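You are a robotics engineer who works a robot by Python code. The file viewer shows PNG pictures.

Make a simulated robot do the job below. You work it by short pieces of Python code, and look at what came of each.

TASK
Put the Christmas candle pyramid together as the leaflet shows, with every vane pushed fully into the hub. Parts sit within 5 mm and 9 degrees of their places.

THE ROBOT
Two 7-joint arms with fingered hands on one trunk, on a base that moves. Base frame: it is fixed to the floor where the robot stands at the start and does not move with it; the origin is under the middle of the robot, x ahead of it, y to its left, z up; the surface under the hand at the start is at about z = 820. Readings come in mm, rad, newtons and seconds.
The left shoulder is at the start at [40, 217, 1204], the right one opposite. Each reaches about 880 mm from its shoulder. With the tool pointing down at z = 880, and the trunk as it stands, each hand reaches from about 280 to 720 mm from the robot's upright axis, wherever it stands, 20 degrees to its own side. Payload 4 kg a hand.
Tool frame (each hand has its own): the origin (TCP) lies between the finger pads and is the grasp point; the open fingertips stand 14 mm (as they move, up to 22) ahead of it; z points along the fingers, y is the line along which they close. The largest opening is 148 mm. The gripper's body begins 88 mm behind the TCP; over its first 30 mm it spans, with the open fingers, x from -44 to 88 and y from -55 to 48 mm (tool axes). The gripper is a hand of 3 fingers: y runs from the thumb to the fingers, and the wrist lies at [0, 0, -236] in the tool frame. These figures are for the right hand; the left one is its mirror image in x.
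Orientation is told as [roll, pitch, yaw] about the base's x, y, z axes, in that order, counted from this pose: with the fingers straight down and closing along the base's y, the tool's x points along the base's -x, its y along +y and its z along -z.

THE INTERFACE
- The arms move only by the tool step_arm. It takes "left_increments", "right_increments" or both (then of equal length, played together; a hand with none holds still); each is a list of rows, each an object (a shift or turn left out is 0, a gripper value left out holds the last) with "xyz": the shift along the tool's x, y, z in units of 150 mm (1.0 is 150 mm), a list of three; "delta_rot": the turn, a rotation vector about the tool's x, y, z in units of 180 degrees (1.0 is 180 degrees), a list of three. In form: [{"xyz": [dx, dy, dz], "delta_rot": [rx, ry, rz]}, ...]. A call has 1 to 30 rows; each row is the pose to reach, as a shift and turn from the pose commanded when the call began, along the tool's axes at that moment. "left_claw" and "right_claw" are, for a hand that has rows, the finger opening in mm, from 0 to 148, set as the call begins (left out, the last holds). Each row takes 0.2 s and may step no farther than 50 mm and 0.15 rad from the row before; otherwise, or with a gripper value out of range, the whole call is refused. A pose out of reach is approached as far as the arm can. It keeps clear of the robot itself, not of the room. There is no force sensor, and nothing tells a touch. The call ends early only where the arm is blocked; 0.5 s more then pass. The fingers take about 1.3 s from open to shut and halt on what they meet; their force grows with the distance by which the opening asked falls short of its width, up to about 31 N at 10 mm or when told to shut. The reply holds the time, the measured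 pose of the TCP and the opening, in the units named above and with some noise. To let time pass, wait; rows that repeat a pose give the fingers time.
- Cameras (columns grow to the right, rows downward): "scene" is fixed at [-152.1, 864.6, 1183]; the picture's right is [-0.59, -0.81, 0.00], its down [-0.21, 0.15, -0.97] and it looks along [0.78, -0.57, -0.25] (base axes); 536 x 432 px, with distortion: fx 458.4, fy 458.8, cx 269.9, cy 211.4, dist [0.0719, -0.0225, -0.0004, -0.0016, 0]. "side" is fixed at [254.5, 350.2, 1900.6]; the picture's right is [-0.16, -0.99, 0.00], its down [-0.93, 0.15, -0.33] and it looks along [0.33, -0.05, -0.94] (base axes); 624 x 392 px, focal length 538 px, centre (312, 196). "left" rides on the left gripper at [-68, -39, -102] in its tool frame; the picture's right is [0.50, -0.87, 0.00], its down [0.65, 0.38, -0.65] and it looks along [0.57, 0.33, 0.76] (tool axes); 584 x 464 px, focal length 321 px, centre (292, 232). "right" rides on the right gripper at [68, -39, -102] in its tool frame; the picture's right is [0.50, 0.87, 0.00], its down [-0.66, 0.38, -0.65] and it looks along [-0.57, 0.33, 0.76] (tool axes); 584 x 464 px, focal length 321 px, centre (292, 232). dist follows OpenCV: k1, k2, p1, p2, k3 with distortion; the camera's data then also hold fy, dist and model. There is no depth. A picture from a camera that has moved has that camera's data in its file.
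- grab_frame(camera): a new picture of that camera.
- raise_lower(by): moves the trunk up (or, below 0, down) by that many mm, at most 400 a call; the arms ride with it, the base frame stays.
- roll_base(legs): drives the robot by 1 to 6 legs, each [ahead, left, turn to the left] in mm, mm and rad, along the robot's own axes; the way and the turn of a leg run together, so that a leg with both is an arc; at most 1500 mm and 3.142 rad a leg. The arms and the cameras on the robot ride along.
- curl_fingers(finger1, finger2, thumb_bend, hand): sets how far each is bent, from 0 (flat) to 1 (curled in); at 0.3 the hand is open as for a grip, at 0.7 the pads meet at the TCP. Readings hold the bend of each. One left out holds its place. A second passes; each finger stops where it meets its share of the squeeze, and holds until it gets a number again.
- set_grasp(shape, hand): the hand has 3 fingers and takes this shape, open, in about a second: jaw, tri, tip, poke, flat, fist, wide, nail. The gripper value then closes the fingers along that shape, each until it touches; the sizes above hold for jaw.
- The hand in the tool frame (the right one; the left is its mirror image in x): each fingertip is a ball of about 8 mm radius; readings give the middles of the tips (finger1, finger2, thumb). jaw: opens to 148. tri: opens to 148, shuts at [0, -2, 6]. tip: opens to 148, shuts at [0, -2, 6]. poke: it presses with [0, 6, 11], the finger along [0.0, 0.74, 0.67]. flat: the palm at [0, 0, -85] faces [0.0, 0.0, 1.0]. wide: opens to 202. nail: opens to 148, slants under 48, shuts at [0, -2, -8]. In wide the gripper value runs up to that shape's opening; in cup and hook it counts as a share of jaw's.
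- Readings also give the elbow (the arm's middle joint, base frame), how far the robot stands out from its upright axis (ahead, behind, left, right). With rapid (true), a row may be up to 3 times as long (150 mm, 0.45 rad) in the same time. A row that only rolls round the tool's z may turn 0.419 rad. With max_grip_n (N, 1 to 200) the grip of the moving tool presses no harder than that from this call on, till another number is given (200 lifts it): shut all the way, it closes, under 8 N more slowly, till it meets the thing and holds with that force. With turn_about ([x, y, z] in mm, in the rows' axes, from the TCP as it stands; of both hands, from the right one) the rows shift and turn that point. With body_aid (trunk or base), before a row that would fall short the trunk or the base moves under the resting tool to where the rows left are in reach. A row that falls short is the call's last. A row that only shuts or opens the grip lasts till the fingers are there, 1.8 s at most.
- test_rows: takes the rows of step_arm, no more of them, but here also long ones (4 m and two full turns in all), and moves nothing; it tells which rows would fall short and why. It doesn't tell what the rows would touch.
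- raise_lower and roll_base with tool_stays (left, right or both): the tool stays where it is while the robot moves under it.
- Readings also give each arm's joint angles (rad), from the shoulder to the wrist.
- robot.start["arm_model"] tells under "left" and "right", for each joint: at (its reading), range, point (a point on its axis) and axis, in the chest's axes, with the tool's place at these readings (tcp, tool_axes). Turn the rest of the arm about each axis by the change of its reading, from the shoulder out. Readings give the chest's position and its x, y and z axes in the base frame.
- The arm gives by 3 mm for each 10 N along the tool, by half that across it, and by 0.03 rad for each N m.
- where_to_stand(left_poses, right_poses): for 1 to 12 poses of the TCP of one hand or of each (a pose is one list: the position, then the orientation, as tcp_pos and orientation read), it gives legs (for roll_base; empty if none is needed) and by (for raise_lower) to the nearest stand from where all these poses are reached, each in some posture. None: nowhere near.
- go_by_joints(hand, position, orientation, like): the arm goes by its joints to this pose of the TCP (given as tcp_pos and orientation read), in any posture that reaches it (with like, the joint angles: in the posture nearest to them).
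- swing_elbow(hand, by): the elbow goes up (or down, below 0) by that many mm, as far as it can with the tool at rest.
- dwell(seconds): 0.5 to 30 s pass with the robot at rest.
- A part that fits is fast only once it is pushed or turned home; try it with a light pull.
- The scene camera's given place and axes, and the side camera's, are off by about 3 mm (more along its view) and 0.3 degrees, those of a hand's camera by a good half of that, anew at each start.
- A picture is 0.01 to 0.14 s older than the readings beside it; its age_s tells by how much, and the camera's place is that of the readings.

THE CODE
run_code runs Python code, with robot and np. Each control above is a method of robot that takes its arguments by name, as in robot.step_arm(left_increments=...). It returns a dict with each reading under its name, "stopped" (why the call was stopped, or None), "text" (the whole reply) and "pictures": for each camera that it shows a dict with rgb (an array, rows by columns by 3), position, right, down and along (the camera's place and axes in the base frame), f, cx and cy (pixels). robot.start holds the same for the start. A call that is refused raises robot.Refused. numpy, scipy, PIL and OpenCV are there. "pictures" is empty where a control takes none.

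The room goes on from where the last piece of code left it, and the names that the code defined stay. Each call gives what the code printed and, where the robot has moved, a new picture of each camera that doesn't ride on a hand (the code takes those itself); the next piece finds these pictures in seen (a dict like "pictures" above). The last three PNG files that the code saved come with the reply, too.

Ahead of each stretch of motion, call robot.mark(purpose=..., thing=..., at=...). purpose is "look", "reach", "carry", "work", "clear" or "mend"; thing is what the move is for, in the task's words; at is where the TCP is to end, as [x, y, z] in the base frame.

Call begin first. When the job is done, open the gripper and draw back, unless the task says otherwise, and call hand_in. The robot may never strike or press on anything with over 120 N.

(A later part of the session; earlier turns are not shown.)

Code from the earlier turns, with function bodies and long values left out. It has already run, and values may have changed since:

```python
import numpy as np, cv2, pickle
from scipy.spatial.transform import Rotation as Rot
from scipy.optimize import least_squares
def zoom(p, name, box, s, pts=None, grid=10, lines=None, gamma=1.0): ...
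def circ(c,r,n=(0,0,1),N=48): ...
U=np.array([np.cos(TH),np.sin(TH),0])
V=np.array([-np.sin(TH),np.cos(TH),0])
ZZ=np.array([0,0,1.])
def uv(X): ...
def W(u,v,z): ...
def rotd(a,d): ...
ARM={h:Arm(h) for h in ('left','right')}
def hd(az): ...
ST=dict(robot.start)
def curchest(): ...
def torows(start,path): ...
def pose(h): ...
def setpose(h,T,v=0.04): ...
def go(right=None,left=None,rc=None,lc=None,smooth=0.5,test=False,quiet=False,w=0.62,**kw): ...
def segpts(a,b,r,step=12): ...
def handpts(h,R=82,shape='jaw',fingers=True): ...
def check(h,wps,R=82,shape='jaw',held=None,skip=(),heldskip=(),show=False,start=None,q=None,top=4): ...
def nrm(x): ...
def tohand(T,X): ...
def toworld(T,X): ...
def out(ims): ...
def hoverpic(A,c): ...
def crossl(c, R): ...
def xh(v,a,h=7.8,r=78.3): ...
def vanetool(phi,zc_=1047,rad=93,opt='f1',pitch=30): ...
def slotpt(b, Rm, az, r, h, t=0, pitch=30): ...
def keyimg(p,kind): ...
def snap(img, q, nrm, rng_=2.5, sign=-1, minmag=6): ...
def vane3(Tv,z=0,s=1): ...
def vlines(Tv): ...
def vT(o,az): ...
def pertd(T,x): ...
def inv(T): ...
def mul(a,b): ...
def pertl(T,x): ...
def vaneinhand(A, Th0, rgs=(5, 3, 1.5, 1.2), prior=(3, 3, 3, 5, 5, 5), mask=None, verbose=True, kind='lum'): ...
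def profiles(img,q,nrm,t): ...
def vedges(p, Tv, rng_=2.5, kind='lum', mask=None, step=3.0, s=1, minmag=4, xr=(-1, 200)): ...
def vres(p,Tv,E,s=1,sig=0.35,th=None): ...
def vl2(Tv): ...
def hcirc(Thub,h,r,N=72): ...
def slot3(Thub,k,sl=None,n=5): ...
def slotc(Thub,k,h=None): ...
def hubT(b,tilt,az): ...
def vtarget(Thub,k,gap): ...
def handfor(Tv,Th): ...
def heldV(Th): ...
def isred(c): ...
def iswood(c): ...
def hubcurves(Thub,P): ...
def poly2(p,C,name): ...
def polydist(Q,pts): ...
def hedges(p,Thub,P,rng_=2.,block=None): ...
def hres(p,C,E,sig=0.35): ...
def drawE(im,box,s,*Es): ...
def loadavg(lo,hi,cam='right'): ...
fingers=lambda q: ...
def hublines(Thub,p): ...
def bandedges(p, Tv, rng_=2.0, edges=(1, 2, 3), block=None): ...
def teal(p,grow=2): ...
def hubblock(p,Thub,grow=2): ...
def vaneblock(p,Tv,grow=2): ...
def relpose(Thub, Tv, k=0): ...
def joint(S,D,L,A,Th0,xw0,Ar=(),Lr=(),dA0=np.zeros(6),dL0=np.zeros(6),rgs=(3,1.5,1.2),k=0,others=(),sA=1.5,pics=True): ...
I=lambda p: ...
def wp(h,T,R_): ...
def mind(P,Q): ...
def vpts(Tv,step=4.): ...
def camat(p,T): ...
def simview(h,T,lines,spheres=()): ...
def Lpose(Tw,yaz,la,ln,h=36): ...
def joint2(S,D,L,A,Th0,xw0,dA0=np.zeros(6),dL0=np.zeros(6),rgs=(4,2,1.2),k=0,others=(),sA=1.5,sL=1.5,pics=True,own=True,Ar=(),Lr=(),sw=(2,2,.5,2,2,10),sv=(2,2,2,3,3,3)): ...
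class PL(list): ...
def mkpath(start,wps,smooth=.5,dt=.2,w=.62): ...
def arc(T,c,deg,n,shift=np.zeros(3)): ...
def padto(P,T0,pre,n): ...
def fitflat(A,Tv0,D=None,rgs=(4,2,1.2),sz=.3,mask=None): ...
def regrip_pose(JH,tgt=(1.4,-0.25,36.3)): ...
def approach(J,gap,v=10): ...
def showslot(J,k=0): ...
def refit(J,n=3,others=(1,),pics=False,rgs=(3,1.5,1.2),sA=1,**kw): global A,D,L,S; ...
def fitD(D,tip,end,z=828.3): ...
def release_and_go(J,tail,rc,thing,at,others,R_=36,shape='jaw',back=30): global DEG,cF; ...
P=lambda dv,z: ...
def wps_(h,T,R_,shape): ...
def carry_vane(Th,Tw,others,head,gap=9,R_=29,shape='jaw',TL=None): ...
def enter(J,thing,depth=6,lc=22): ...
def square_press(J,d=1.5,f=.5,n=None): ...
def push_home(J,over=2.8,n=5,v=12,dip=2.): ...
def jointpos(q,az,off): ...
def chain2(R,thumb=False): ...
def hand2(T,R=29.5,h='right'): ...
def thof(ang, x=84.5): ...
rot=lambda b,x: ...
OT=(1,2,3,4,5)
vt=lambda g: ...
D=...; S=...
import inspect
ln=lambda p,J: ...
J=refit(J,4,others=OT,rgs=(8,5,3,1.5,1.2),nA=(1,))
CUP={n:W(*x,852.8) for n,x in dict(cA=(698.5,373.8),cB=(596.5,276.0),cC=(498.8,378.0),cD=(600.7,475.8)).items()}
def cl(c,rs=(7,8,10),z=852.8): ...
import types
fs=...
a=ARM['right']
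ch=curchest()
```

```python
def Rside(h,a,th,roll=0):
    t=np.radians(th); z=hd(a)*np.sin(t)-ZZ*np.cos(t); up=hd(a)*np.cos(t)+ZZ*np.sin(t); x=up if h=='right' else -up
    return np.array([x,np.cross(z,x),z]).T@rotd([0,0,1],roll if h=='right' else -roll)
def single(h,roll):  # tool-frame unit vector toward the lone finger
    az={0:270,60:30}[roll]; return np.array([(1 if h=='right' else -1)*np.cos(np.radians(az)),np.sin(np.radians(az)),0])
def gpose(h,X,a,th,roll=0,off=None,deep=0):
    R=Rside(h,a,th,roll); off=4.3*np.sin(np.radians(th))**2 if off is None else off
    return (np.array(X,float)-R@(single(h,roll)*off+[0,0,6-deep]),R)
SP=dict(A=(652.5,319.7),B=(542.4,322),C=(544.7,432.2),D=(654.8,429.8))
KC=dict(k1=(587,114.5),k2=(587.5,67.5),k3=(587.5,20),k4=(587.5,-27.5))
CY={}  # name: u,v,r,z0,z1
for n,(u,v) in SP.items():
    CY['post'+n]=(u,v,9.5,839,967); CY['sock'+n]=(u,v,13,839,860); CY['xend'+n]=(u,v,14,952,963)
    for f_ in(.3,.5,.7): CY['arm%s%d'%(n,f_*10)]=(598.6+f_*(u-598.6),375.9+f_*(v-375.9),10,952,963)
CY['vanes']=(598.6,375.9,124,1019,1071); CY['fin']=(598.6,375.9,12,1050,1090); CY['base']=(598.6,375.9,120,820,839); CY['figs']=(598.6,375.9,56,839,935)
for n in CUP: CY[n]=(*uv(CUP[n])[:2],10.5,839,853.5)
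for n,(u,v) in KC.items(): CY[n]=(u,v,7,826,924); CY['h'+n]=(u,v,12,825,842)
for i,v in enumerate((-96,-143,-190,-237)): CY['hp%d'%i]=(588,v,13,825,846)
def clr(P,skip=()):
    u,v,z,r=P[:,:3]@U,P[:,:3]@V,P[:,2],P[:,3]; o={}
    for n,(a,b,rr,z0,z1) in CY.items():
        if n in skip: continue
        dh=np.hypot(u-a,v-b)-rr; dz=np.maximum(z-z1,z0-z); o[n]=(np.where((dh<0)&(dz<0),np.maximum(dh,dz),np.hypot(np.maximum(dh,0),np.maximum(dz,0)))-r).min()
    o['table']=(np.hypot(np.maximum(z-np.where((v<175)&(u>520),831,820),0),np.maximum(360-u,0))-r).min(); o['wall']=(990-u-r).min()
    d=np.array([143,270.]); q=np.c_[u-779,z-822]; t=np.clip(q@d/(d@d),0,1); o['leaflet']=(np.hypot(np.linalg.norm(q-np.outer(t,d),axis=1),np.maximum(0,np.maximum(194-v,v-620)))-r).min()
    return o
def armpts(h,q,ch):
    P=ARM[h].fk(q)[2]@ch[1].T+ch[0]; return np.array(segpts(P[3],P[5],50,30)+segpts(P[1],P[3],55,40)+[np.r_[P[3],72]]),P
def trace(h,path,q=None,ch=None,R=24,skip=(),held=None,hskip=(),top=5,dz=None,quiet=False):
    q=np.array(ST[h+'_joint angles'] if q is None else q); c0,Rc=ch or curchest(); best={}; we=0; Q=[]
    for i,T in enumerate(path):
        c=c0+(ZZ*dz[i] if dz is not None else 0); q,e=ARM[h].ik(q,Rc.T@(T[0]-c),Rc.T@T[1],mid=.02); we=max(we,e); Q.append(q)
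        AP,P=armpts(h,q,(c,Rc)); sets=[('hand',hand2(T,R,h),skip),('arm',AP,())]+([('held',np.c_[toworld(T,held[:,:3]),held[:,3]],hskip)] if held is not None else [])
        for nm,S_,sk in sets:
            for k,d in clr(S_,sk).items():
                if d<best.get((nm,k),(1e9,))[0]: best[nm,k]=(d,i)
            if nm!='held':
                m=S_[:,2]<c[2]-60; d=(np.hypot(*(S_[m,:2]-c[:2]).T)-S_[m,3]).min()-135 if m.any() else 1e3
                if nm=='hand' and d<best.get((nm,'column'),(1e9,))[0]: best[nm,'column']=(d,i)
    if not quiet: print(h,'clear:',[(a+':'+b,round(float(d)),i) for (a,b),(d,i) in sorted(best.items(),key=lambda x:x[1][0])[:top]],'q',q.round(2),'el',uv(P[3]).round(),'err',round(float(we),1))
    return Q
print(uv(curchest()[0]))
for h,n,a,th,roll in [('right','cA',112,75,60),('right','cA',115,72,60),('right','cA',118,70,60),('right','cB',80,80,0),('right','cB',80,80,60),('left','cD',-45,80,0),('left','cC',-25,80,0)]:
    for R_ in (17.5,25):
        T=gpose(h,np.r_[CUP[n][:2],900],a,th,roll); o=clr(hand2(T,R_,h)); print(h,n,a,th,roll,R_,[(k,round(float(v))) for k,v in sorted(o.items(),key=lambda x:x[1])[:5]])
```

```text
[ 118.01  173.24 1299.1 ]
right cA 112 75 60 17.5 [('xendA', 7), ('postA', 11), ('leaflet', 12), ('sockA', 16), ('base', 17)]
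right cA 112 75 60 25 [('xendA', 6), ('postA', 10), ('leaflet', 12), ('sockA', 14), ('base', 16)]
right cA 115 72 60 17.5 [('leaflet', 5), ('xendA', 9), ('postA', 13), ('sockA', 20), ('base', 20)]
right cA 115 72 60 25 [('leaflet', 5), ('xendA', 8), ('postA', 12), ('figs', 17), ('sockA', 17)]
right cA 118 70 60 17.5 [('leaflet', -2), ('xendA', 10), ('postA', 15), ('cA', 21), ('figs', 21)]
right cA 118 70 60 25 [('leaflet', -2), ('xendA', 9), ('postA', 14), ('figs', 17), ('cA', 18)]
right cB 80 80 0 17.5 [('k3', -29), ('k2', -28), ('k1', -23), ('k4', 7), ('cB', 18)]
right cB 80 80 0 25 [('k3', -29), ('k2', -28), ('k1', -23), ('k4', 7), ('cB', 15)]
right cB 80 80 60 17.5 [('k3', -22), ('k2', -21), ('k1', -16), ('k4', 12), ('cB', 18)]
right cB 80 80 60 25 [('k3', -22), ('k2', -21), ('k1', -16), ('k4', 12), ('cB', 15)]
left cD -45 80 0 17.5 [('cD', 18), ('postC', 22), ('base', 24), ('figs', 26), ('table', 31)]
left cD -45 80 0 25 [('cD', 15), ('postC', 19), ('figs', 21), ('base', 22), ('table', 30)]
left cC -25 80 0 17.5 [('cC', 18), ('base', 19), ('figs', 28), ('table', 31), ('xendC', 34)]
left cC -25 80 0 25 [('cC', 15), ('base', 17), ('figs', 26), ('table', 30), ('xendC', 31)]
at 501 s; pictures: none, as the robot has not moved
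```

```python
for th in (60,65,70,75,80):
    row=[]
    for a in (108,111,114,117,120,123):
        o={}
        for z in (898,915):
            for k,v in clr(hand2(gpose('right',np.r_[CUP['cA'][:2],z],a,th,60),22,'right')).items(): o[k]=min(o.get(k,1e9),v)
        row.append('%d: x%2d p%2d l%2d v%2d'%(a,o['xendA'],o['postA'],o['leaflet'],o['vanes']))
    print(th,' | '.join(row))
c0,Rc=curchest()
def allsol(h,T,dz,n=60):
    c=c0+ZZ*dz; A_=ARM[h]; o=[]
    for i in range(n):
        q0=np.random.uniform(A_.rg[:,0],A_.rg[:,1]); q0[:3]=np.random.uniform([0,-.3,-2],[2.2,1.8,0]); q,e=A_.ik(q0,Rc.T@(T[0]-c),Rc.T@T[1],it=80)
        if e<1:
            AP,P=armpts(h,q,(c,Rc)); o.append((q,uv(P[3]),min(clr(AP).values())))
    return o
for h,n,a,th,roll in [('right','cA',114,70,60),('right','cB',85,80,0),('left','cD',-45,80,0),('left','cC',-25,80,0)]:
    T=gpose(h,np.r_[CUP[n][:2],900],a,th,roll)
    for dz in (0,-120):
        o=[x for x in allsol(h,T,dz,40) if x[0][4]<0]; o.sort(key=lambda x:x[1][2]); print(h,n,dz,len(o))
        for x in (o[::max(1,len(o)//4)] if o else []): print('    ',x[0].round(2),x[1].round(),round(x[2]))
```

```text
60 108: x 7 p11 l48 v10 | 111: x 8 p13 l39 v11 | 114: x 9 p14 l29 v13 | 117: x10 p15 l20 v15 | 120: x11 p16 l11 v15 | 123: x12 p16 l 2 v16
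65 108: x 6 p10 l40 v19 | 111: x 7 p12 l29 v20 | 114: x 8 p13 l19 v21 | 117: x 9 p14 l 9 v22 | 120: x10 p15 l 0 v22 | 123: x12 p16 l-10 v23
70 108: x 5 p 9 l32 v27 | 111: x 6 p10 l21 v28 | 114: x 7 p12 l10 v28 | 117: x 9 p13 l 0 v28 | 120: x10 p15 l-10 v28 | 123: x12 p17 l-21 v29
75 108: x 4 p 8 l25 v34 | 111: x 5 p10 l14 v34 | 114: x 7 p12 l 3 v34 | 117: x 9 p14 l-7 v34 | 120: x11 p16 l-18 v34 | 123: x13 p18 l-29 v34
80 108: x 3 p 8 l18 v37 | 111: x 5 p10 l 8 v37 | 114: x 8 p12 l-2 v37 | 117: x10 p15 l-13 v37 | 120: x13 p17 l-24 v37 | 123: x15 p20 l-35 v37
right cA 0 24
     [ 0.72  0.4  -0.37  0.72 -1.86  1.69 -2.75] [ 548.   44. 1061.] 24
     [ 0.81  0.52 -0.88  0.72 -1.3   1.46 -2.75] [ 570.   24. 1088.] 24
     [ 1.08  0.58 -1.78  0.71 -2.8  -1.3   0.87] [ 602.   30. 1142.] 24
     [ 1.14  0.57 -1.97  0.71 -2.62 -1.3   0.8 ] [ 606.   37. 1153.] 24
right cA -120 19
     [ 0.72  0.52 -0.35  1.16 -1.85  1.67 -2.33] [560.   4. 954.] -33
     [ 0.84  0.69 -0.78  1.16 -1.38  1.38 -2.32] [586. -29. 997.] 1
     [ 1.08  0.79 -1.32  1.16 -0.86  1.15 -2.46] [ 611.  -40. 1054.] 24
     [ 1.39  0.77 -1.95  1.16 -2.83 -1.06  0.94] [ 630.  -23. 1117.] 24
     [ 1.46  0.75 -2.11  1.16 -0.11  1.07 -2.87] [ 634.  -14. 1133.] 24
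right cB 0 10
     [-0.01  0.02  0.51  1.71 -2.27  1.7   2.79] [302.  11. 934.] -28
     [-0.07  0.7  -0.32  1.71 -1.15  0.62  2.95] [ 407. -169. 1013.] -28
     [ 0.02  0.85 -0.57  1.71 -0.68  0.45  2.67] [ 445. -184. 1045.] -28
     [ 0.75  1.05 -1.73  1.71 -1.91 -0.66 -1.52] [ 557. -154. 1143.] -28
     [ 0.94  1.02 -2.01  1.71 -1.72 -0.8  -1.58] [ 577. -134. 1161.] -28
right cB -120 13
     [ 0.24 -0.17  0.78  2.06 -2.82  2.35  2.75] [333. 109. 831.] -43
     [ 0.19  1.13 -0.72  2.06 -0.49  0.14  2.91] [ 500. -219. 1014.] -28
     [ 0.23  1.15 -0.78  2.06 -0.23  0.13  2.67] [ 505. -219. 1020.] -28
     [ 0.95  1.25 -1.69  2.06 -1.75 -0.4  -1.73] [ 557. -197. 1091.] -28
     [ 1.47  1.15 -2.38  2.06 -1.47 -0.71 -1.75] [ 592. -158. 1140.] -28
left cD 0 10
     [ 0.59  0.07 -0.21  0.85 -1.97  1.5   2.6 ] [ 200.  514. 1013.] 72
     [ 0.98  0.35 -1.66  0.85 -2.82 -0.97 -0.38] [ 208.  616. 1101.] 72
     [ 1.03  0.34 -1.81  0.85 -0.01  0.98  2.16] [ 216.  619. 1113.] 72
     [ 1.13  0.3  -2.12  0.85 -2.25 -1.05 -0.6 ] [ 235.  620. 1135.] 72
     [ 1.18  0.27 -2.29  0.85 -2.03 -1.11 -0.66] [ 248.  616. 1147.] 72
left cD -120 15
     [ 0.99  0.53 -1.32  1.3  -0.7   0.73  2.88] [ 164.  660. 1006.] 72
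     [ 1.22  0.53 -1.76  1.3  -2.82 -0.67 -0.35] [ 185.  677. 1063.] 72
     [ 1.23  0.53 -1.78  1.3  -2.79 -0.67 -0.37] [ 187.  678. 1066.] 72
     [ 1.38  0.49 -2.06  1.3  -2.36 -0.75 -0.63] [ 208.  677. 1102.] 72
     [ 1.55  0.36 -2.46  1.3  -1.81 -0.98 -0.82] [ 248.  658. 1149.] 72
left cC 0 19
     [ 0.    0.22 -0.44  1.78 -2.02  0.73 -2.89] [  9. 440. 941.] 93
     [ 0.35  0.55 -1.1   1.78 -2.34  0.07 -1.85] [  29.  579. 1000.] 93
     [ 0.37  0.56 -1.14  1.78 -2.83  0.05 -1.33] [  33.  585. 1004.] 93
     [ 0.58  0.61 -1.46  1.78 -1.26 -0.25 -2.6 ] [  64.  623. 1039.] 93
     [ 1.11  0.47 -2.26  1.78 -1.01 -0.94 -2.08] [ 181.  656. 1134.] 93
left cC -120 17
     [ 0.1   0.26 -0.45  2.13 -2.46  0.95 -2.35] [ 30. 473. 829.] 93
     [ 0.41  0.59 -0.97  2.13 -2.78  0.49 -1.49] [ 37. 603. 898.] 93
     [ 0.44  0.61 -1.01  2.13 -2.83  0.47 -1.41] [ 39. 610. 904.] 93
     [ 0.97  0.7  -1.71  2.13 -0.5  -0.55 -2.96] [ 103.  684. 1009.] 93
     [ 1.54  0.39 -2.53  2.13 -0.64 -1.22 -2.03] [ 236.  667. 1146.] 93
at 501 s; pictures: none, as the robot has not moved
```

```python
def sph(p,P):
    return [circ(s[:3],s[3],nrm(s[:3]-p['position'])) for s in P]
T=pose('right'); H=hand2(T,29,'right'); AP,P_=armpts('right',np.array(ST['right_joint angles']),curchest())
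sel=H[-7:]; TL=pose('left'); selL=hand2(TL,15,'left')[-7:]
out([zoom(D,None,(60,50,400,260),3,lines=sph(D,sel)+sph(D,selL)),zoom(S,None,(140,0,400,190),3.6,lines=sph(S,sel)+sph(S,selL))])
print([uv(x).round() for x in P_], [tohand(T,x).round() for x in P_[4:]])
```

```text
Traceback (most recent call last):
  File "code282", line 5, in <module>
    out([zoom(D,None,(60,50,400,260),3,lines=sph(D,sel)+sph(D,selL)),zoom(S,None,(140,0,400,190),3.6,lines=sph(S,sel)+sph(S,selL))])
                                             ~~~^^^^^^^
  File "code282", line 2, in sph
    return [circ(s[:3],s[3],nrm(s[:3]-p['position'])) for s in P]
                            ~~~^^^^^^^^^^^^^^^^^^^^^
  File "code70", line 9, in nrm
    def nrm(x): n=np.array([x[3],x[4],1.]); return n/np.linalg.norm(n)
                            ~^^^
IndexError: index 3 is out of bounds for axis 0 with size 3
at 501 s; pictures: none, as the robot has not moved
```

```python
un=lambda x:np.array(x,float)/np.linalg.norm(x)
def sph(p,P): return [circ(s[:3],s[3],un(s[:3]-p['position'])) for s in P]
out([zoom(D,None,(60,50,400,260),3,lines=sph(D,sel)+sph(D,selL)),zoom(S,None,(140,0,380,170),4,lines=sph(S,sel)+sph(S,selL))])
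print([uv(x).round() for x in P_], [tohand(T,x).round() for x in P_[4:]])
```

```text
[array([ 231.,   72., 1300.]), array([ 271.,   14., 1299.]), array([ 373.,  -18., 1273.]), array([ 619.,  -63., 1214.]), array([ 635.,   29., 1223.]), array([ 608.,  213., 1255.]), array([ 624.,  239., 1209.])] [array([[   4.,  184., -293.]]), array([[  -2.,    2., -241.]]), array([[  -2.,    2., -186.]])]
at 501 s; pictures: v185.png
```

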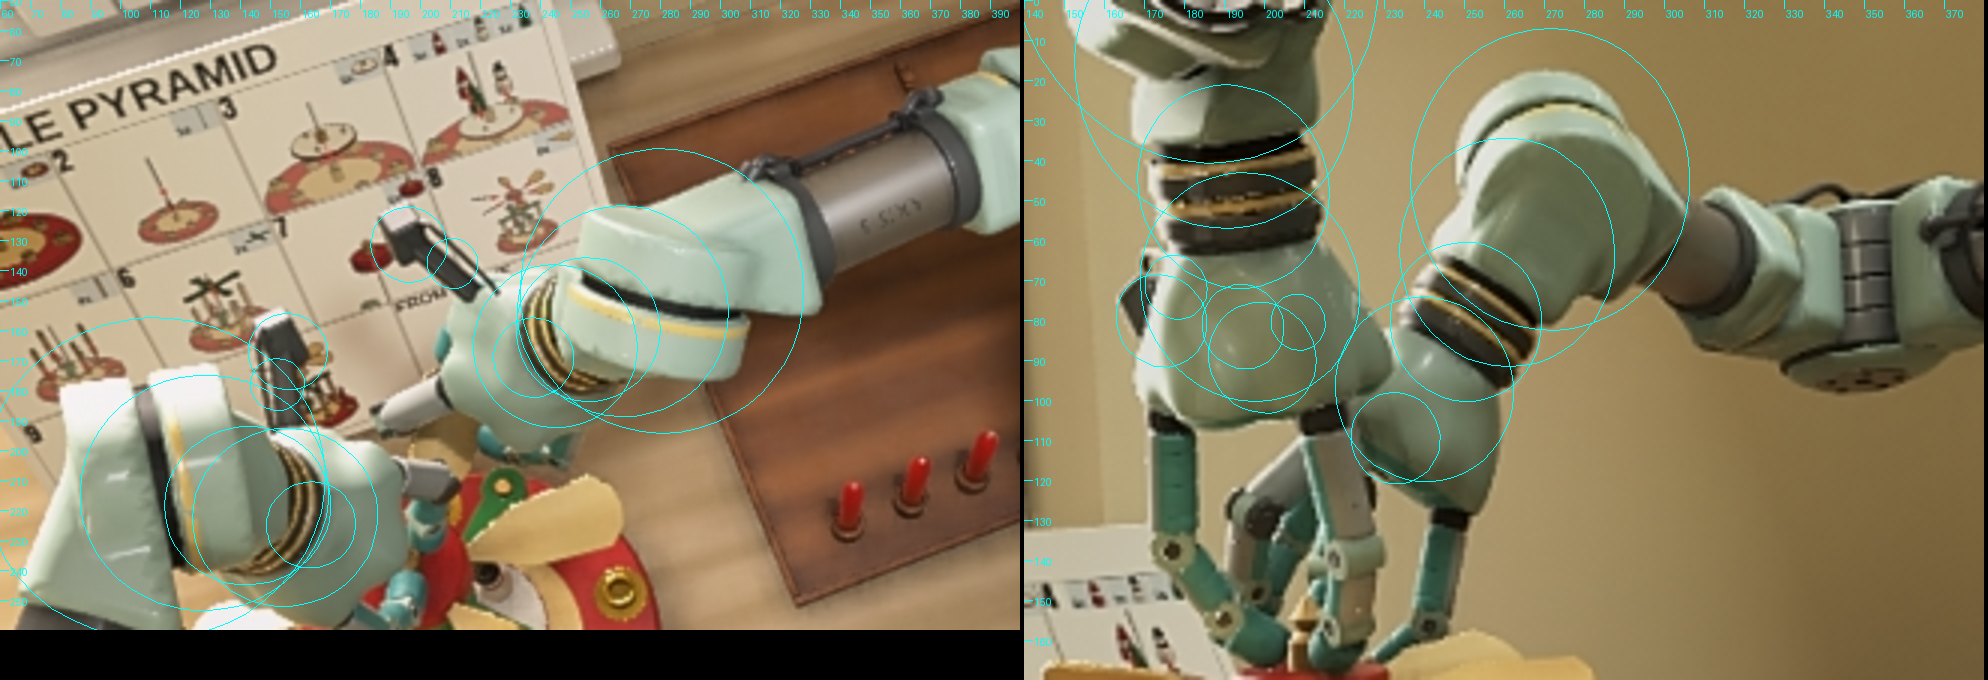

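```python
def wristpts(h,q,ch):
    _,_,P,Ax=ARM[h].fk(q); P=P@ch[1].T+ch[0]; Ax=Ax@ch[1].T; a5,a6,a7=Ax[4],Ax[5],Ax[6]
    s=np.sign(a6@(P[4]-P[5])); e1=un(np.cross(a6,ZZ+.01)); e2=np.cross(a6,e1); o=[]
    for d,rr in ((-18,24),(4,24),(28,24)):
        o+=[np.r_[P[5]+s*d*a6+rr*(np.cos(t)*e1+np.sin(t)*e2),15] for t in np.arange(8)*np.pi/4]
    o+=segpts(P[5]+s*20*a6,P[5]+.4*(P[4]-P[5]),40,25)+segpts(P[5]+.4*(P[4]-P[5]),P[4],38,30)
    return np.array(o),a6*s
q=np.array(ST['right_joint angles']); WP,a6=wristpts('right',q,curchest()); WL,_=wristpts('left',np.array(ST['left_joint angles']),curchest())
out([zoom(D,None,(60,50,400,260),3,lines=sph(D,WP)+sph(D,WL)),zoom(S,None,(140,0,380,170),4,lines=sph(S,WP)+sph(S,WL))]); print(uv(a6))
```

```text
[ 0.66 -0.51  0.55]
at 501 s; pictures: v186.png
```

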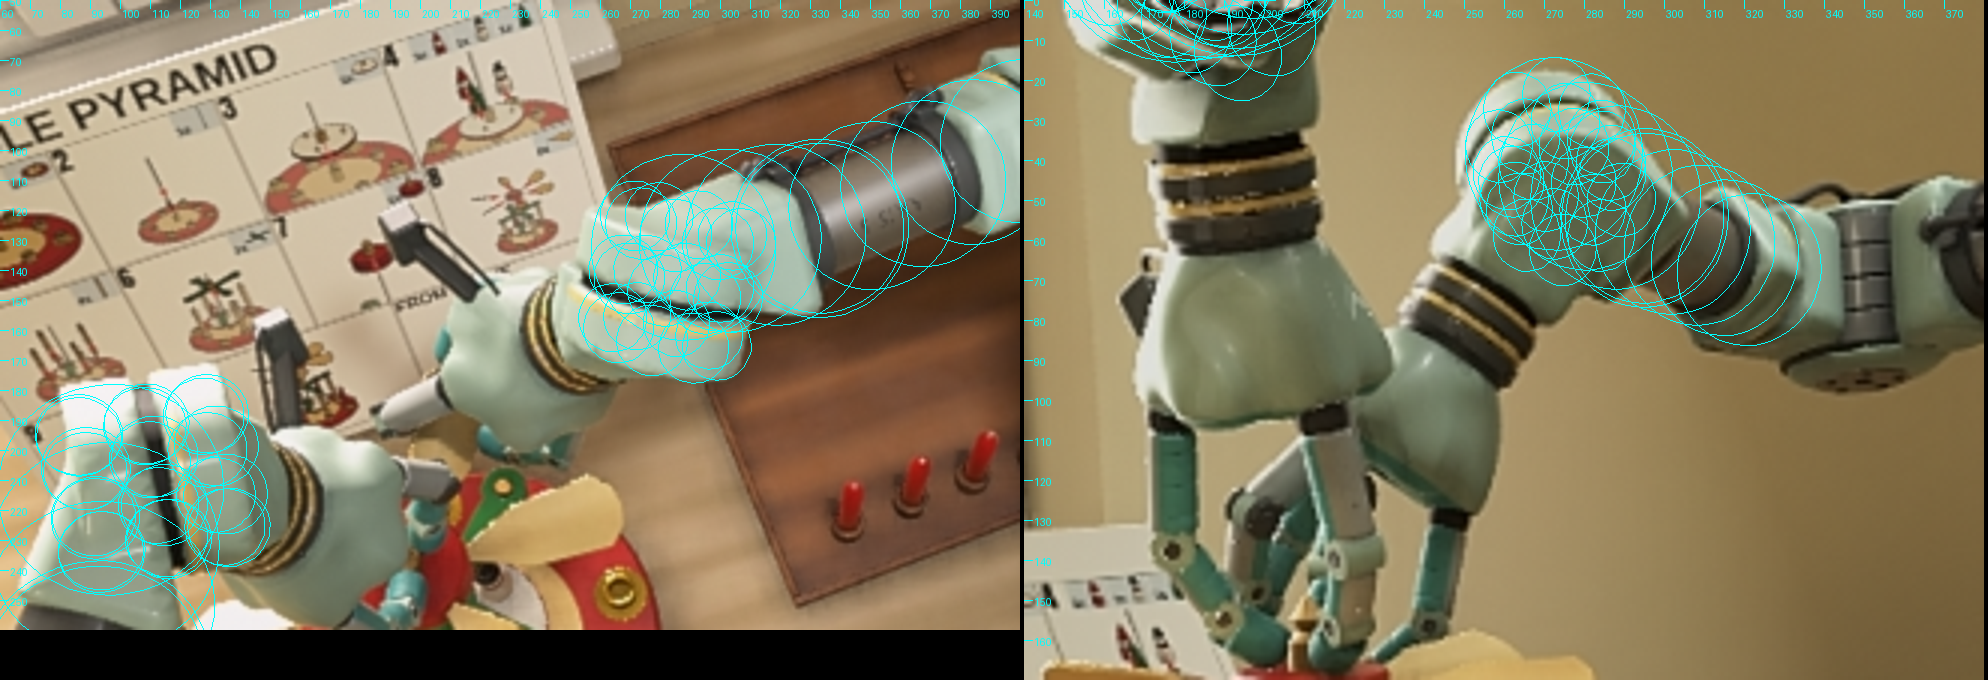

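```python
_hand2=hand2
def hand3(T,R,h):
    H=_hand2(T,R,h); H=H[H[:,3]<60]; H[H[:,3]==48,3]=43; return H
def armpts(h,q,ch):
    P=ARM[h].fk(q)[2]@ch[1].T+ch[0]; return np.r_[wristpts(h,q,ch)[0],np.array(segpts(P[3],P[4],48,30)+segpts(P[1],P[3],55,40)+[np.r_[P[3],68]])],P
def trace(h,path,q=None,ch=None,R=24,skip=(),held=None,hskip=(),top=5,dz=None,quiet=False,askip=()):
    q=np.array(ST[h+'_joint angles'] if q is None else q); c0,Rc=ch or curchest(); best={}; we=0; Q=[]
    for i,T in enumerate(path):
        c=c0+(ZZ*dz[i] if dz is not None else 0); q,e=ARM[h].ik(q,Rc.T@(T[0]-c),Rc.T@T[1],mid=.02); we=max(we,e); Q.append(q)
        AP,P=armpts(h,q,(c,Rc)); sets=[('hand',hand3(T,R,h),skip),('arm',AP,askip)]+([('held',np.c_[toworld(T,held[:,:3]),held[:,3]],hskip)] if held is not None else [])
        for nm,S_,sk in sets:
            for k,d in clr(S_,sk).items():
                if d<best.get((nm,k),(1e9,))[0]: best[nm,k]=(d,i)
    Q=np.array(Q)
    if not quiet: print(h,len(path),'clear:',[(a+':'+b,round(float(d)),i) for (a,b),(d,i) in sorted(best.items(),key=lambda x:x[1][0])[:top]],'\n    q',q.round(2),'el',uv(P[3]).round(),'err',round(float(we),1),'min j5-7',Q[:,4:].min(0).round(2),'max',Q[:,4:].max(0).round(2))
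    return Q
c0,Rc=curchest()
for th in (68,72,76):
  for a in (111,114,117):
    T=gpose('right',np.r_[CUP['cA'][:2],898],a,th,60); row=[]
    for q0,dz in (([0.81,0.52,-0.88,0.72,-1.3,1.46,-2.75],0),([0.84,0.69,-0.78,1.16,-1.38,1.38,-2.32],-80),([1.08,0.79,-1.32,1.16,-0.86,1.15,-2.46],-80)):
        c=c0+ZZ*dz; q,e=ARM['right'].ik(np.array(q0),Rc.T@(T[0]-c),Rc.T@T[1]); row.append((round(clr(armpts('right',q,(c,Rc))[0])['leaflet']),q[4:].round(1).tolist()))
    o=clr(hand3(T,22,'right')); print(th,a,'hand: leaflet %d xend %d post %d'%(o['leaflet'],o['xendA'],o['postA']),row)
```

```text
68 111 hand: leaflet 42 xend 6 post 11 [(47, [-1.3, 1.3, -2.6]), (47, [-1.4, 1.3, -2.3]), (49, [-0.9, 1.1, -2.5])]
68 114 hand: leaflet 34 xend 8 post 12 [(35, [-1.3, 1.4, -2.7]), (38, [-1.4, 1.4, -2.4]), (38, [-0.9, 1.2, -2.5])]
68 117 hand: leaflet 26 xend 9 post 13 [(25, [-1.3, 1.5, -2.8]), (27, [-1.4, 1.5, -2.5]), (28, [-0.9, 1.3, -2.6])]
72 111 hand: leaflet 34 xend 6 post 10 [(38, [-1.3, 1.4, -2.7]), (42, [-1.3, 1.3, -2.4]), (40, [-0.8, 1.1, -2.5])]
72 114 hand: leaflet 26 xend 7 post 12 [(26, [-1.3, 1.5, -2.8]), (32, [-1.3, 1.4, -2.5]), (29, [-0.8, 1.2, -2.6])]
72 117 hand: leaflet 17 xend 9 post 13 [(15, [-1.3, 1.7, -3.0]), (20, [-1.4, 1.5, -2.6]), (18, [-0.9, 1.3, -2.7])]
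76 111 hand: leaflet 27 xend 5 post 10 [(31, [-1.2, 1.5, -2.8]), (34, [-1.3, 1.4, -2.5]), (32, [-0.8, 1.2, -2.6])]
76 114 hand: leaflet 18 xend 7 post 12 [(20, [-1.3, 1.6, -3.0]), (22, [-1.3, 1.5, -2.6]), (21, [-0.8, 1.3, -2.7])]
76 117 hand: leaflet 10 xend 9 post 14 [(20, [-1.4, 1.7, -3.0]), (10, [-1.3, 1.6, -2.7]), (9, [-0.8, 1.4, -2.8])]
at 501 s; pictures: none, as the robot has not moved
```

```python
DZ=-90
def family(h,T,q0,dz=DZ):
    c=c0+ZZ*dz; A_=ARM[h]; o=[]
    for q3 in np.arange(-2.2,0.5,0.4):
        best=None
        for tr in range(14):
            q=np.array([.7,.5,q3,1.5,*np.random.uniform([-2.8,.2,-3],[2.8,1.8,3])])
            def f(x):
                qq=np.r_[x[:2],q3,x[2:]]; p,R,_,_=A_.fk(qq); return np.r_[p-Rc.T@(T[0]-c),200*Rot.from_matrix(R@(Rc.T@T[1]).T).as_rotvec()]
            s=least_squares(f,np.r_[q[:2],q[3:]],max_nfev=40); qq=np.r_[s.x[:2],q3,s.x[2:]]; qq[4:]=(qq[4:]+np.pi)%(2*np.pi)-np.pi
            if s.cost<.5 and qq[5]>0 and np.all(qq[:4]>A_.rg[:4,0]) and np.all(qq[:4]<A_.rg[:4,1]): best=qq; break
        if best is not None:
            AP,P=armpts(h,best,(c,Rc)); o.append('   %s el %s col %d'%(best.round(2),uv(P[3]).round(),(np.hypot(*(AP[:-12,:2]-c[:2]).T)-AP[:-12,3]).min()-135))
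    print('\n'.join(o))
for h,nm,X,a,th,roll in [('left','k1',W(*KC['k1'],886),-45,73,0),('left','k2',W(*KC['k2'],886),-45,73,0),('left','cD',np.r_[CUP['cD'][:2],900],-55,73,0),('left','cC',np.r_[CUP['cC'][:2],900],-40,73,0),('right','k4',W(*KC['k4'],886),80,73,60),('right','cB',np.r_[CUP['cB'][:2],900],100,73,60)]:
    print(h,nm); family(h,gpose(h,X,a,th,roll),None)
```

```text
left k1
   [ 1.34 -0.15 -2.2   1.65  2.32  0.68  0.39] el [ 352.  501. 1111.] col 143
   [ 1.02 -0.01 -1.8   1.65  2.87  0.46 -0.45] el [ 295.  520. 1014.] col 150
   [ 0.7   0.   -1.4   1.65 -2.79  0.55 -1.5 ] el [235. 483. 933.] col 132
   [ 0.38 -0.12 -1.    1.65 -2.65  0.86 -2.23] el [184. 398. 882.] col 49
   [ 0.09 -0.39 -0.6   1.65 -2.82  1.25 -2.83] el [157. 275. 882.] col -74
left k2
   [ 1.32 -0.26 -2.2   1.6   2.4   0.73  0.32] el [ 364.  461. 1107.] col 132
   [ 0.98 -0.11 -1.8   1.6   2.87  0.52 -0.49] el [ 307.  481. 1005.] col 136
   [ 0.64 -0.1  -1.4   1.6  -2.9   0.6  -1.49] el [242. 440. 924.] col 100
   [ 0.3  -0.23 -1.    1.6  -2.76  0.87 -2.25] el [184. 349. 881.] col 4
left cD
   [ 1.41  0.35 -2.2   1.05  0.15  1.01  2.24] el [ 248.  651. 1137.] col 311
   [ 1.25  0.42 -1.8   1.05 -0.34  0.97  2.53] el [ 222.  656. 1095.] col 311
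   [ 1.08  0.43 -1.4   1.05 -0.83  1.05  2.76] el [ 205.  646. 1052.] col 298
   [ 0.91  0.37 -1.    1.05 -1.3   1.22  2.89] el [ 198.  622. 1010.] col 272
   [ 0.78  0.25 -0.6   1.05 -1.76  1.48  2.9 ] el [205. 584. 974.] col 236
   [ 0.71  0.07 -0.2   1.05 -2.26  1.79  2.79] el [225. 536. 953.] col 195
   [ 0.71 -0.12  0.2   1.05 -2.8   2.14  2.53] el [258. 488. 954.] col 161
left cC
   [ 1.39  0.59 -2.2   1.95  1.71  0.43  0.84] el [ 174.  696. 1137.] col 225
   [ 1.12  0.69 -1.8   1.95  2.29  0.1   0.28] el [ 124.  695. 1074.] col 232
   [ 0.83  0.7  -1.4   1.95 -1.96  0.25 -1.96] el [  88.  672. 1013.] col 235
   [ 0.55  0.61 -1.    1.95 -1.96  0.59 -2.28] el [ 63. 627. 952.] col 232
   [ 0.32  0.41 -0.6   1.95 -2.13  1.01 -2.55] el [ 57. 550. 893.] col 195
   [ 0.17  0.07 -0.2   1.95 -2.45  1.56 -2.92] el [ 87. 436. 856.] col 81
   [ 0.17 -0.34  0.2   1.95 -2.99  2.2   2.79] el [161. 325. 874.] col -25
right k4
   [ 1.04  1.74 -2.2   1.77  0.25  1.1   2.63] el [ 444. -309. 1212.] col 399
   [ 0.55  1.71 -1.8   1.77  0.35  1.18  2.5 ] el [ 466. -296. 1222.] col 401
   [ 0.07  1.7  -1.4   1.77  0.41  1.24  2.41] el [ 483. -285. 1228.] col 402
   [-0.42  1.73 -1.    1.77  0.48  1.33  2.3 ] el [ 502. -269. 1233.] col 403
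   [-1.06  1.89 -0.6   1.77  0.59  1.61  2.03] el [ 552. -220. 1234.] col 402
right cB
   [ 1.4   1.14 -2.2   1.88  0.53  0.53  2.89] el [ 593. -154. 1160.] col 344
   [ 1.1   1.19 -1.8   1.88  0.15  0.45 -3.02] el [ 575. -175. 1129.] col 347
   [ 0.8   1.2  -1.4   1.88 -0.28  0.44 -2.63] el [ 556. -188. 1099.] col 352
   [ 0.5   1.15 -1.    1.88 -0.72  0.51 -2.28] el [ 534. -196. 1065.] col 353
   [ 0.24  1.03 -0.6   1.88 -1.14  0.68 -2.02] el [ 504. -196. 1019.] col 348
   [ 0.07  0.79 -0.2   1.88 -1.57  1.04 -1.91] el [ 457. -168.  951.] col 297
   [ 0.07  0.41  0.2   1.88 -2.08  1.65 -2.06] el [401. -79. 879.] col 195
at 501 s; pictures: none, as the robot has not moved
```

```python
def single(h,roll):
    az=(270 if roll%180==0 else 30 if roll%180==60 else 150); return np.array([(1 if h=='right' else -1)*np.cos(np.radians(az)),np.sin(np.radians(az)),0])
def back(T,d,up=0): z=T[1][:,2].copy(); z[2]=0; return (T[0]-d*un(z)+up*ZZ,T[1])
def tst(h,poses,dz=0):
    r=robot.test_rows(**{h+'_increments':torows(pose(h),[(p-ZZ*dz*(i>0),R) for i,(p,R) in enumerate(poses)])}); return r['text'] if isinstance(r,dict) else r
TL=pose('left')
def Lroute(roll,ap=-45,th=75,aD=-50,aC=-35):
    G1=gpose('left',W(*KC['k1'],886),ap,th,roll); G2=gpose('left',W(*KC['k2'],886),ap,th,roll)
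    GD=gpose('left',np.r_[CUP['cD'][:2],900],aD,th,roll); GC=gpose('left',np.r_[CUP['cC'][:2],900],aC,th,roll)
    Rm=Rot.from_rotvec(.6*Rot.from_matrix(G1[1]@TL[1].T).as_rotvec()).as_matrix()@TL[1]
    return [(TL[0]+35*ZZ,TL[1]),(W(500,230,1110),Rm),back(G1,50,90),back(G1,50),G1,back(G1,0,40),(W(460,300,930),G1[1]),(W(460,470,930),GD[1]),back(GD,40,25),GD,back(GD,50,10),(W(450,450,930),GD[1]),(W(460,290,930),G2[1]),back(G2,50),G2,back(G2,0,40),(W(460,280,930),GC[1]),back(GC,30,25),GC,back(GC,50)]
for roll in (0,60,-60):
    for dz in (0,-90):
        print(roll,dz,tst('left',Lroute(roll),dz)[:700])
```

```text
0 0 left hand would fall short: row 3, 4, 5, 6, 7 (row 3: joint 5 at its end (1 is at the shoulder); short by 129.0 mm and 0.524 rad; another posture of the arm reaches the last pose; with body_aid the robot looks for a place from which the rows are in reach)
left fingertips at the last pose, as now bent (base frame): [[368.0, 506.0, 912.0], [361.0, 509.0, 887.0], [357.0, 487.0, 900.0]]
0 -90 left hand would fall short: row 3, 4, 5, 6, 7 (row 3: joint 5 at its end (1 is at the shoulder); short by 88.0 mm and 0.332 rad; another posture of the arm reaches the last pose; with body_aid the robot looks for a place from which the rows are in reach)
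left fingertips at the last pose, as now bent (base frame): [[368.0, 506.0, 1002.0], [361.0, 509.0, 977.0], [357.0, 487.0, 990.0]]
60 0 every row is in reach
left fingertips at the last pose, as now bent (base frame): [[364.0, 506.0, 899.0], [352.0, 487.0, 887.0], [360.0, 485.0, 912.0]]
60 -90 every row is in reach
left fingertips at the last pose, as now bent (base frame): [[364.0, 506.0, 989.0], [352.0, 487.0, 977.0], [360.0, 485.0, 1002.0]]
-60 0 left hand would fall short: row 2, 3, 4, 5, 6, 7, 8, 9, 10, 11, 12, 13, 14, 15, 16, 17, 18 (row 2: joint 5 at its end (1 is at the shoulder); short by 14.0 mm and 0.105 rad; another posture of the arm reaches the last pose; with body_aid the robot looks for a place from which the rows are in reach)
left fingertips at the last pose, as now bent (base frame): [[359.0, 486.0, 913.0], [365.0, 508.0, 900.0], [354.0, 487.0, 888.0]]
-60 -90 left hand would fall short: row 3, 4, 5, 6, 7, 8, 9, 17 (row 3: joint 5 at its end (1 is at the shoulder); short by 136.0 mm and 0.803 rad; another posture of the arm reaches the last pose; with body_aid the robot looks for a place from which the rows are in reach)
left fingertips at the last pose, as now bent (base frame): [[359.0, 485.0, 1003.0], [365.0, 507.0, 990.0], [354.0, 487.0, 978.0]]
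at 501 s; pictures: scene, side
```

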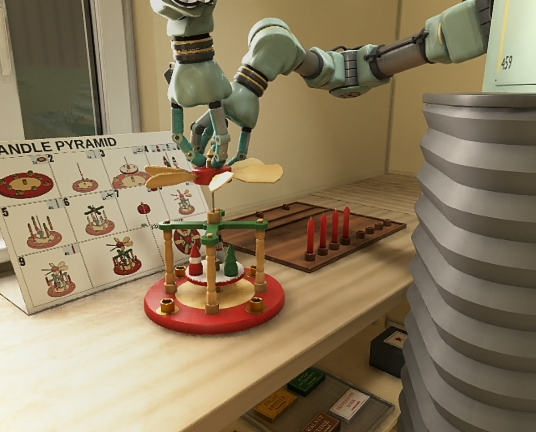

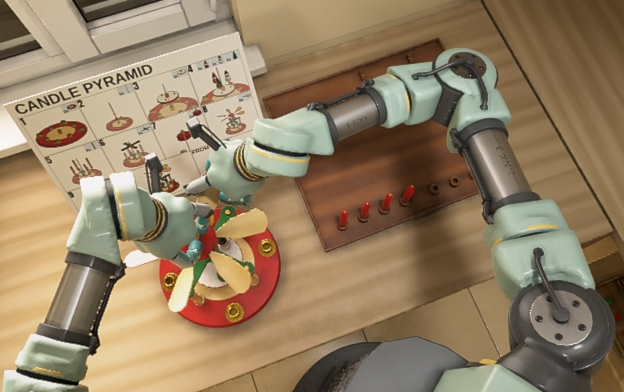

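```python
def gpose(h,X,a,th,roll=0,off=3.9,deep=0):
    R=Rside(h,a,th,roll); return (np.array(X,float)-R@(single(h,roll)*off+[0,0,6-deep]),R)
def slerp(R0,R1,f): return Rot.from_rotvec(f*Rot.from_matrix(R1@R0.T).as_rotvec()).as_matrix()@R0
setpose('left',J['L']['T'],0.1); setpose('right',J['A']['T'],0.1); T=pose('right'); TL=pose('left')
G4=gpose('right',W(*KC['k4'],886),80,73,60); P4=back(G4,55,95)
print('turn',np.degrees(Rot.from_matrix(P4[1]@T[1].T).magnitude()),uv(Rot.from_matrix(P4[1]@T[1].T).as_rotvec()))
wR=[(T[0]-30*T[1][:,2]+2*hd(330),T[1],70),(T[0]-45*T[1][:,2]+45*hd(300),T[1],180),(W(690,110,1085),slerp(T[1],P4[1],.45),240),(*P4,200)]
PR_=PL([T,T]+mkpath(T,wR))
Q=trace('right',PR_,R=35,skip=('vanes','fin'))
print('hands',[mind(hand3(a,35,'right'),hand3(TL,15,'left'))[0] for a in PR_[:12]],'own vane',[mind(hand3(a,35,'right'),vpts(J['Tv']))[0] for a in PR_[:10]])
print('other vanes',[min(mind(hand3(a,35,'right'),vpts(vtarget(J['Tw'],j,-19),6))[0] for j in OT) for a in PR_[:14]])
print(Q[::3].round(2))
GA=gpose('right',np.r_[CUP['cA'][:2],899],114,73,60); G3=gpose('right',W(*KC['k3'],886),80,73,60); GB=gpose('right',np.r_[CUP['cB'][:2],899],95,73,60)
up=lambda T,d:(T[0]+d*ZZ,T[1])
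print(tst('right',[w[:2] for w in wR]+[up(x,90) for x in [G4,up(G4,45),(W(700,150,935),GA[1]),(W(735,300,925),GA[1]),up(GA,22),GA,back(GA,60),(W(690,120,940),GA[1]),back(G3,50,30),G3,up(G3,45),up(GB,22),GB,back(GB,60)]]))
```

```text
turn 42.894090078136486 [ 0.69 -0.12  0.26]
right 18 clear: [('hand:k4', 44, 15), ('hand:postA', 57, 0), ('hand:xendA', 61, 0), ('hand:armA7', 64, 0), ('hand:k3', 66, 14)] 
    q [ 1.99  2.23 -2.45  1.65 -0.78  1.27 -2.86] el [ 294. -336. 1192.] err 0.0 min j5-7 [-2.57  0.37 -2.87] max [-0.48  1.5  -0.36]
hands [15.0, 15.0, 16.0, 15.8, 17.6, 27.5, 53.9, 92.2, 135.8, 176.4, 211.9, 242.1] own vane [-1.4, -1.4, -0.2, 5.4, 16.7, 30.8, 50.9, 77.4, 114.4, 155.0]
other vanes [6.0, 6.0, 6.4, 8.3, 14.7, 26.7, 50.0, 78.8, 101.4, 129.5, 154.0, 175.4, 200.3, 229.5]
[[ 1.21  0.87 -1.24  2.03 -2.57  1.5  -0.4 ]
 [ 1.29  0.9  -1.32  2.05 -2.53  1.47 -0.36]
 [ 1.32  1.11 -1.31  2.14 -2.38  1.35 -0.42]
 [ 1.02  1.62 -1.27  2.17 -1.77  0.58 -0.81]
 [ 1.44  1.88 -1.98  2.05 -0.54  0.48 -2.28]
 [ 1.84  2.12 -2.41  1.76 -0.59  1.05 -2.83]]
right hand would fall short: row 7, 13 (row 7: joint 3, 7 at its end (1 is at the shoulder); short by 106.0 mm and 0.297 rad; another posture of the arm reaches the last pose; with body_aid the robot looks for a place from which the rows are in reach)
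right fingertips at the last pose, as now bent (base frame): [[562.0, 348.0, 989.0], [525.0, 327.0, 962.0], [522.0, 341.0, 1011.0]]
at 501 s; pictures: scene, side
```

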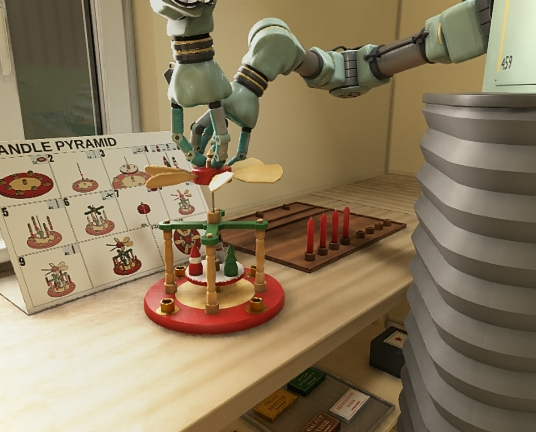

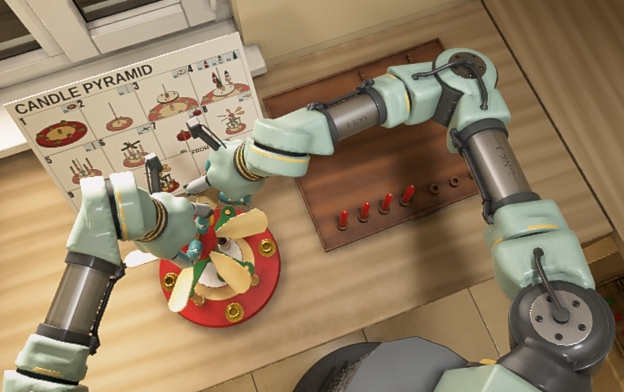

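```python
for roll in (0,60):
    G1=gpose('left',W(*KC['k1'],886),-35,76,roll); P1=back(G1,55,12); ax=J['Tw'][1][:,2]
    Rm=Rside('left',-85,62,roll); print('roll',roll,'turn',np.degrees(Rot.from_matrix(Rm@TL[1].T).magnitude()).round(),np.degrees(Rot.from_matrix(G1[1]@Rm.T).magnitude()).round())
    wL=[(TL[0]+32*ax,TL[1],80),(W(570,375,1135),slerp(TL[1],Rm,.25),200),(W(470,300,1095),Rm,200),(W(490,175,990),Rside('left',-50,76,roll),220),(*P1,150)]
    PL_=PL([TL]*3+mkpath(TL,wL)); Q=trace('left',PL_[6:],R=34); print(Q[::4].round(2))
    G2=gpose('left',W(*KC['k2'],886),-35,76,roll); GD=gpose('left',np.r_[CUP['cD'][:2],899],-50,76,roll); GC=gpose('left',np.r_[CUP['cC'][:2],899],-30,76,roll)
    tail=[G1,up(G1,40),(W(455,290,930),G1[1]),(W(460,470,930),GD[1]),back(GD,40,25),GD,back(GD,50,10),(W(450,450,930),GD[1]),(W(460,290,930),G2[1]),back(G2,50),G2,up(G2,40),(W(460,280,930),GC[1]),back(GC,30,25),GC,back(GC,50)]
    print(tst('left',[w[:2] for w in wL]+tail))
    Q2=trace('left',mkpath(P1,[(*x,200) for x in tail]),q=Q[-1],R=20,skip=('k1','k2')); print(Q2[::6].round(2))
```

```text
roll 0 turn 110.0 52.0
left 26 clear: [('hand:vanes', -21, 15), ('hand:fin', 14, 0), ('hand:table', 27, 25), ('hand:k1', 36, 25), ('hand:hk1', 51, 25)] 
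    q [ 0.19  0.03 -1.06  1.66 -2.74  0.49 -2.05] el [101. 405. 944.] err 0.0 min j5-7 [-2.75  0.49 -2.8 ] max [-1.44  1.66 -1.23]
[[ 1.64  0.07 -1.54  1.3  -1.87  1.66 -1.23]
 [ 1.57  0.27 -1.45  1.61 -1.8   1.42 -1.45]
 [ 1.42  0.39 -1.39  1.78 -1.71  1.21 -1.83]
 [ 1.25  0.44 -1.32  1.81 -1.52  1.14 -2.43]
 [ 1.04  0.42 -1.28  1.86 -1.52  1.01 -2.71]
 [ 0.6   0.29 -1.31  1.98 -2.49  0.59 -1.86]
 [ 0.22  0.05 -1.08  1.68 -2.75  0.49 -2.  ]]
every row is in reach
left fingertips at the last pose, as now bent (base frame): [[364.0, 503.0, 911.0], [358.0, 505.0, 886.0], [356.0, 483.0, 899.0]]
left 47 clear: [('hand:table', 12, 31), ('hand:hk1', 14, 32), ('hand:k3', 28, 33), ('hand:hk2', 28, 32), ('hand:vanes', 29, 25)] 
    q [ 0.37  0.7  -1.11  1.85 -1.56  0.16 -2.62] el [  -0.  614. 1028.] err 395.0 min j5-7 [-2.82  0.16 -2.97] max [-1.47  1.03 -2.09]
[[ 0.19  0.   -1.04  1.63 -2.72  0.48 -2.09]
 [ 0.17  0.21 -0.95  1.9  -2.62  0.62 -2.14]
 [ 0.18  0.63 -0.52  1.68 -1.68  0.98 -2.97]
 [ 0.35  0.62 -0.58  1.25 -1.63  1.   -2.97]
 [ 0.15  0.43 -0.61  1.88 -1.92  0.89 -2.85]
 [ 0.06 -0.03 -0.94  1.68 -2.66  0.57 -2.32]
 [ 0.06 -0.02 -0.9   1.8  -2.79  0.68 -2.22]
 [ 0.23  0.54 -0.87  1.93 -2.15  0.43 -2.28]]
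roll 60 turn 63.0 52.0
left 20 clear: [('hand:vanes', -19, 11), ('hand:fin', 13, 0), ('hand:table', 28, 19), ('hand:k1', 36, 19), ('hand:hk1', 51, 19)] 
    q [ 0.13 -0.   -1.    1.67 -2.71  0.53 -1.12] el [ 90. 385. 940.] err 0.0 min j5-7 [-2.72  0.53 -1.75] max [-1.51  1.67 -0.89]
[[ 1.63  0.08 -1.52  1.3  -1.85  1.67 -1.22]
 [ 1.44  0.31 -1.36  1.62 -1.69  1.43 -1.38]
 [ 1.16  0.41 -1.24  1.77 -1.51  1.26 -1.75]
 [ 0.82  0.38 -1.3   1.98 -1.97  0.7  -1.19]
 [ 0.31  0.14 -1.14  1.84 -2.68  0.6  -0.94]]
left hand would fall short: row 15, 16, 17, 18 (row 15: the arm would meet the robot's body; short by 96.0 mm and 0.0 rad; another posture of the arm reaches the last pose; with body_aid the robot looks for a place from which the rows are in reach)
left fingertips at the last pose, as now bent (base frame): [[361.0, 503.0, 898.0], [351.0, 482.0, 886.0], [358.0, 481.0, 911.0]]
left 47 clear: [('hand:vanes', 16, 5), ('hand:table', 20, 32), ('hand:k3', 26, 33), ('hand:hk2', 28, 32), ('hand:xendB', 29, 6)] 
    q [ 0.08  0.51 -0.66  1.87 -1.86  0.57 -1.69] el [-28. 533. 977.] err 0.0 min j5-7 [-2.8   0.5  -2.58] max [-1.32  1.25 -1.17]
[[ 0.12 -0.03 -0.98  1.64 -2.68  0.53 -1.17]
 [ 0.09  0.14 -0.84  1.9  -2.58  0.71 -1.28]
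 [ 0.41  0.62 -0.82  1.65 -1.37  0.88 -2.15]
 [ 0.71  0.36 -0.84  0.95 -1.33  1.25 -2.56]
 [ 0.32  0.58 -0.94  1.9  -1.77  0.53 -1.61]
 [ 0.03 -0.05 -0.92  1.67 -2.67  0.58 -1.31]
 [-0.01 -0.09 -0.81  1.8  -2.76  0.75 -1.36]
 [ 0.07  0.4  -0.63  1.94 -2.16  0.68 -1.5 ]]
at 501 s; pictures: scene, side
```

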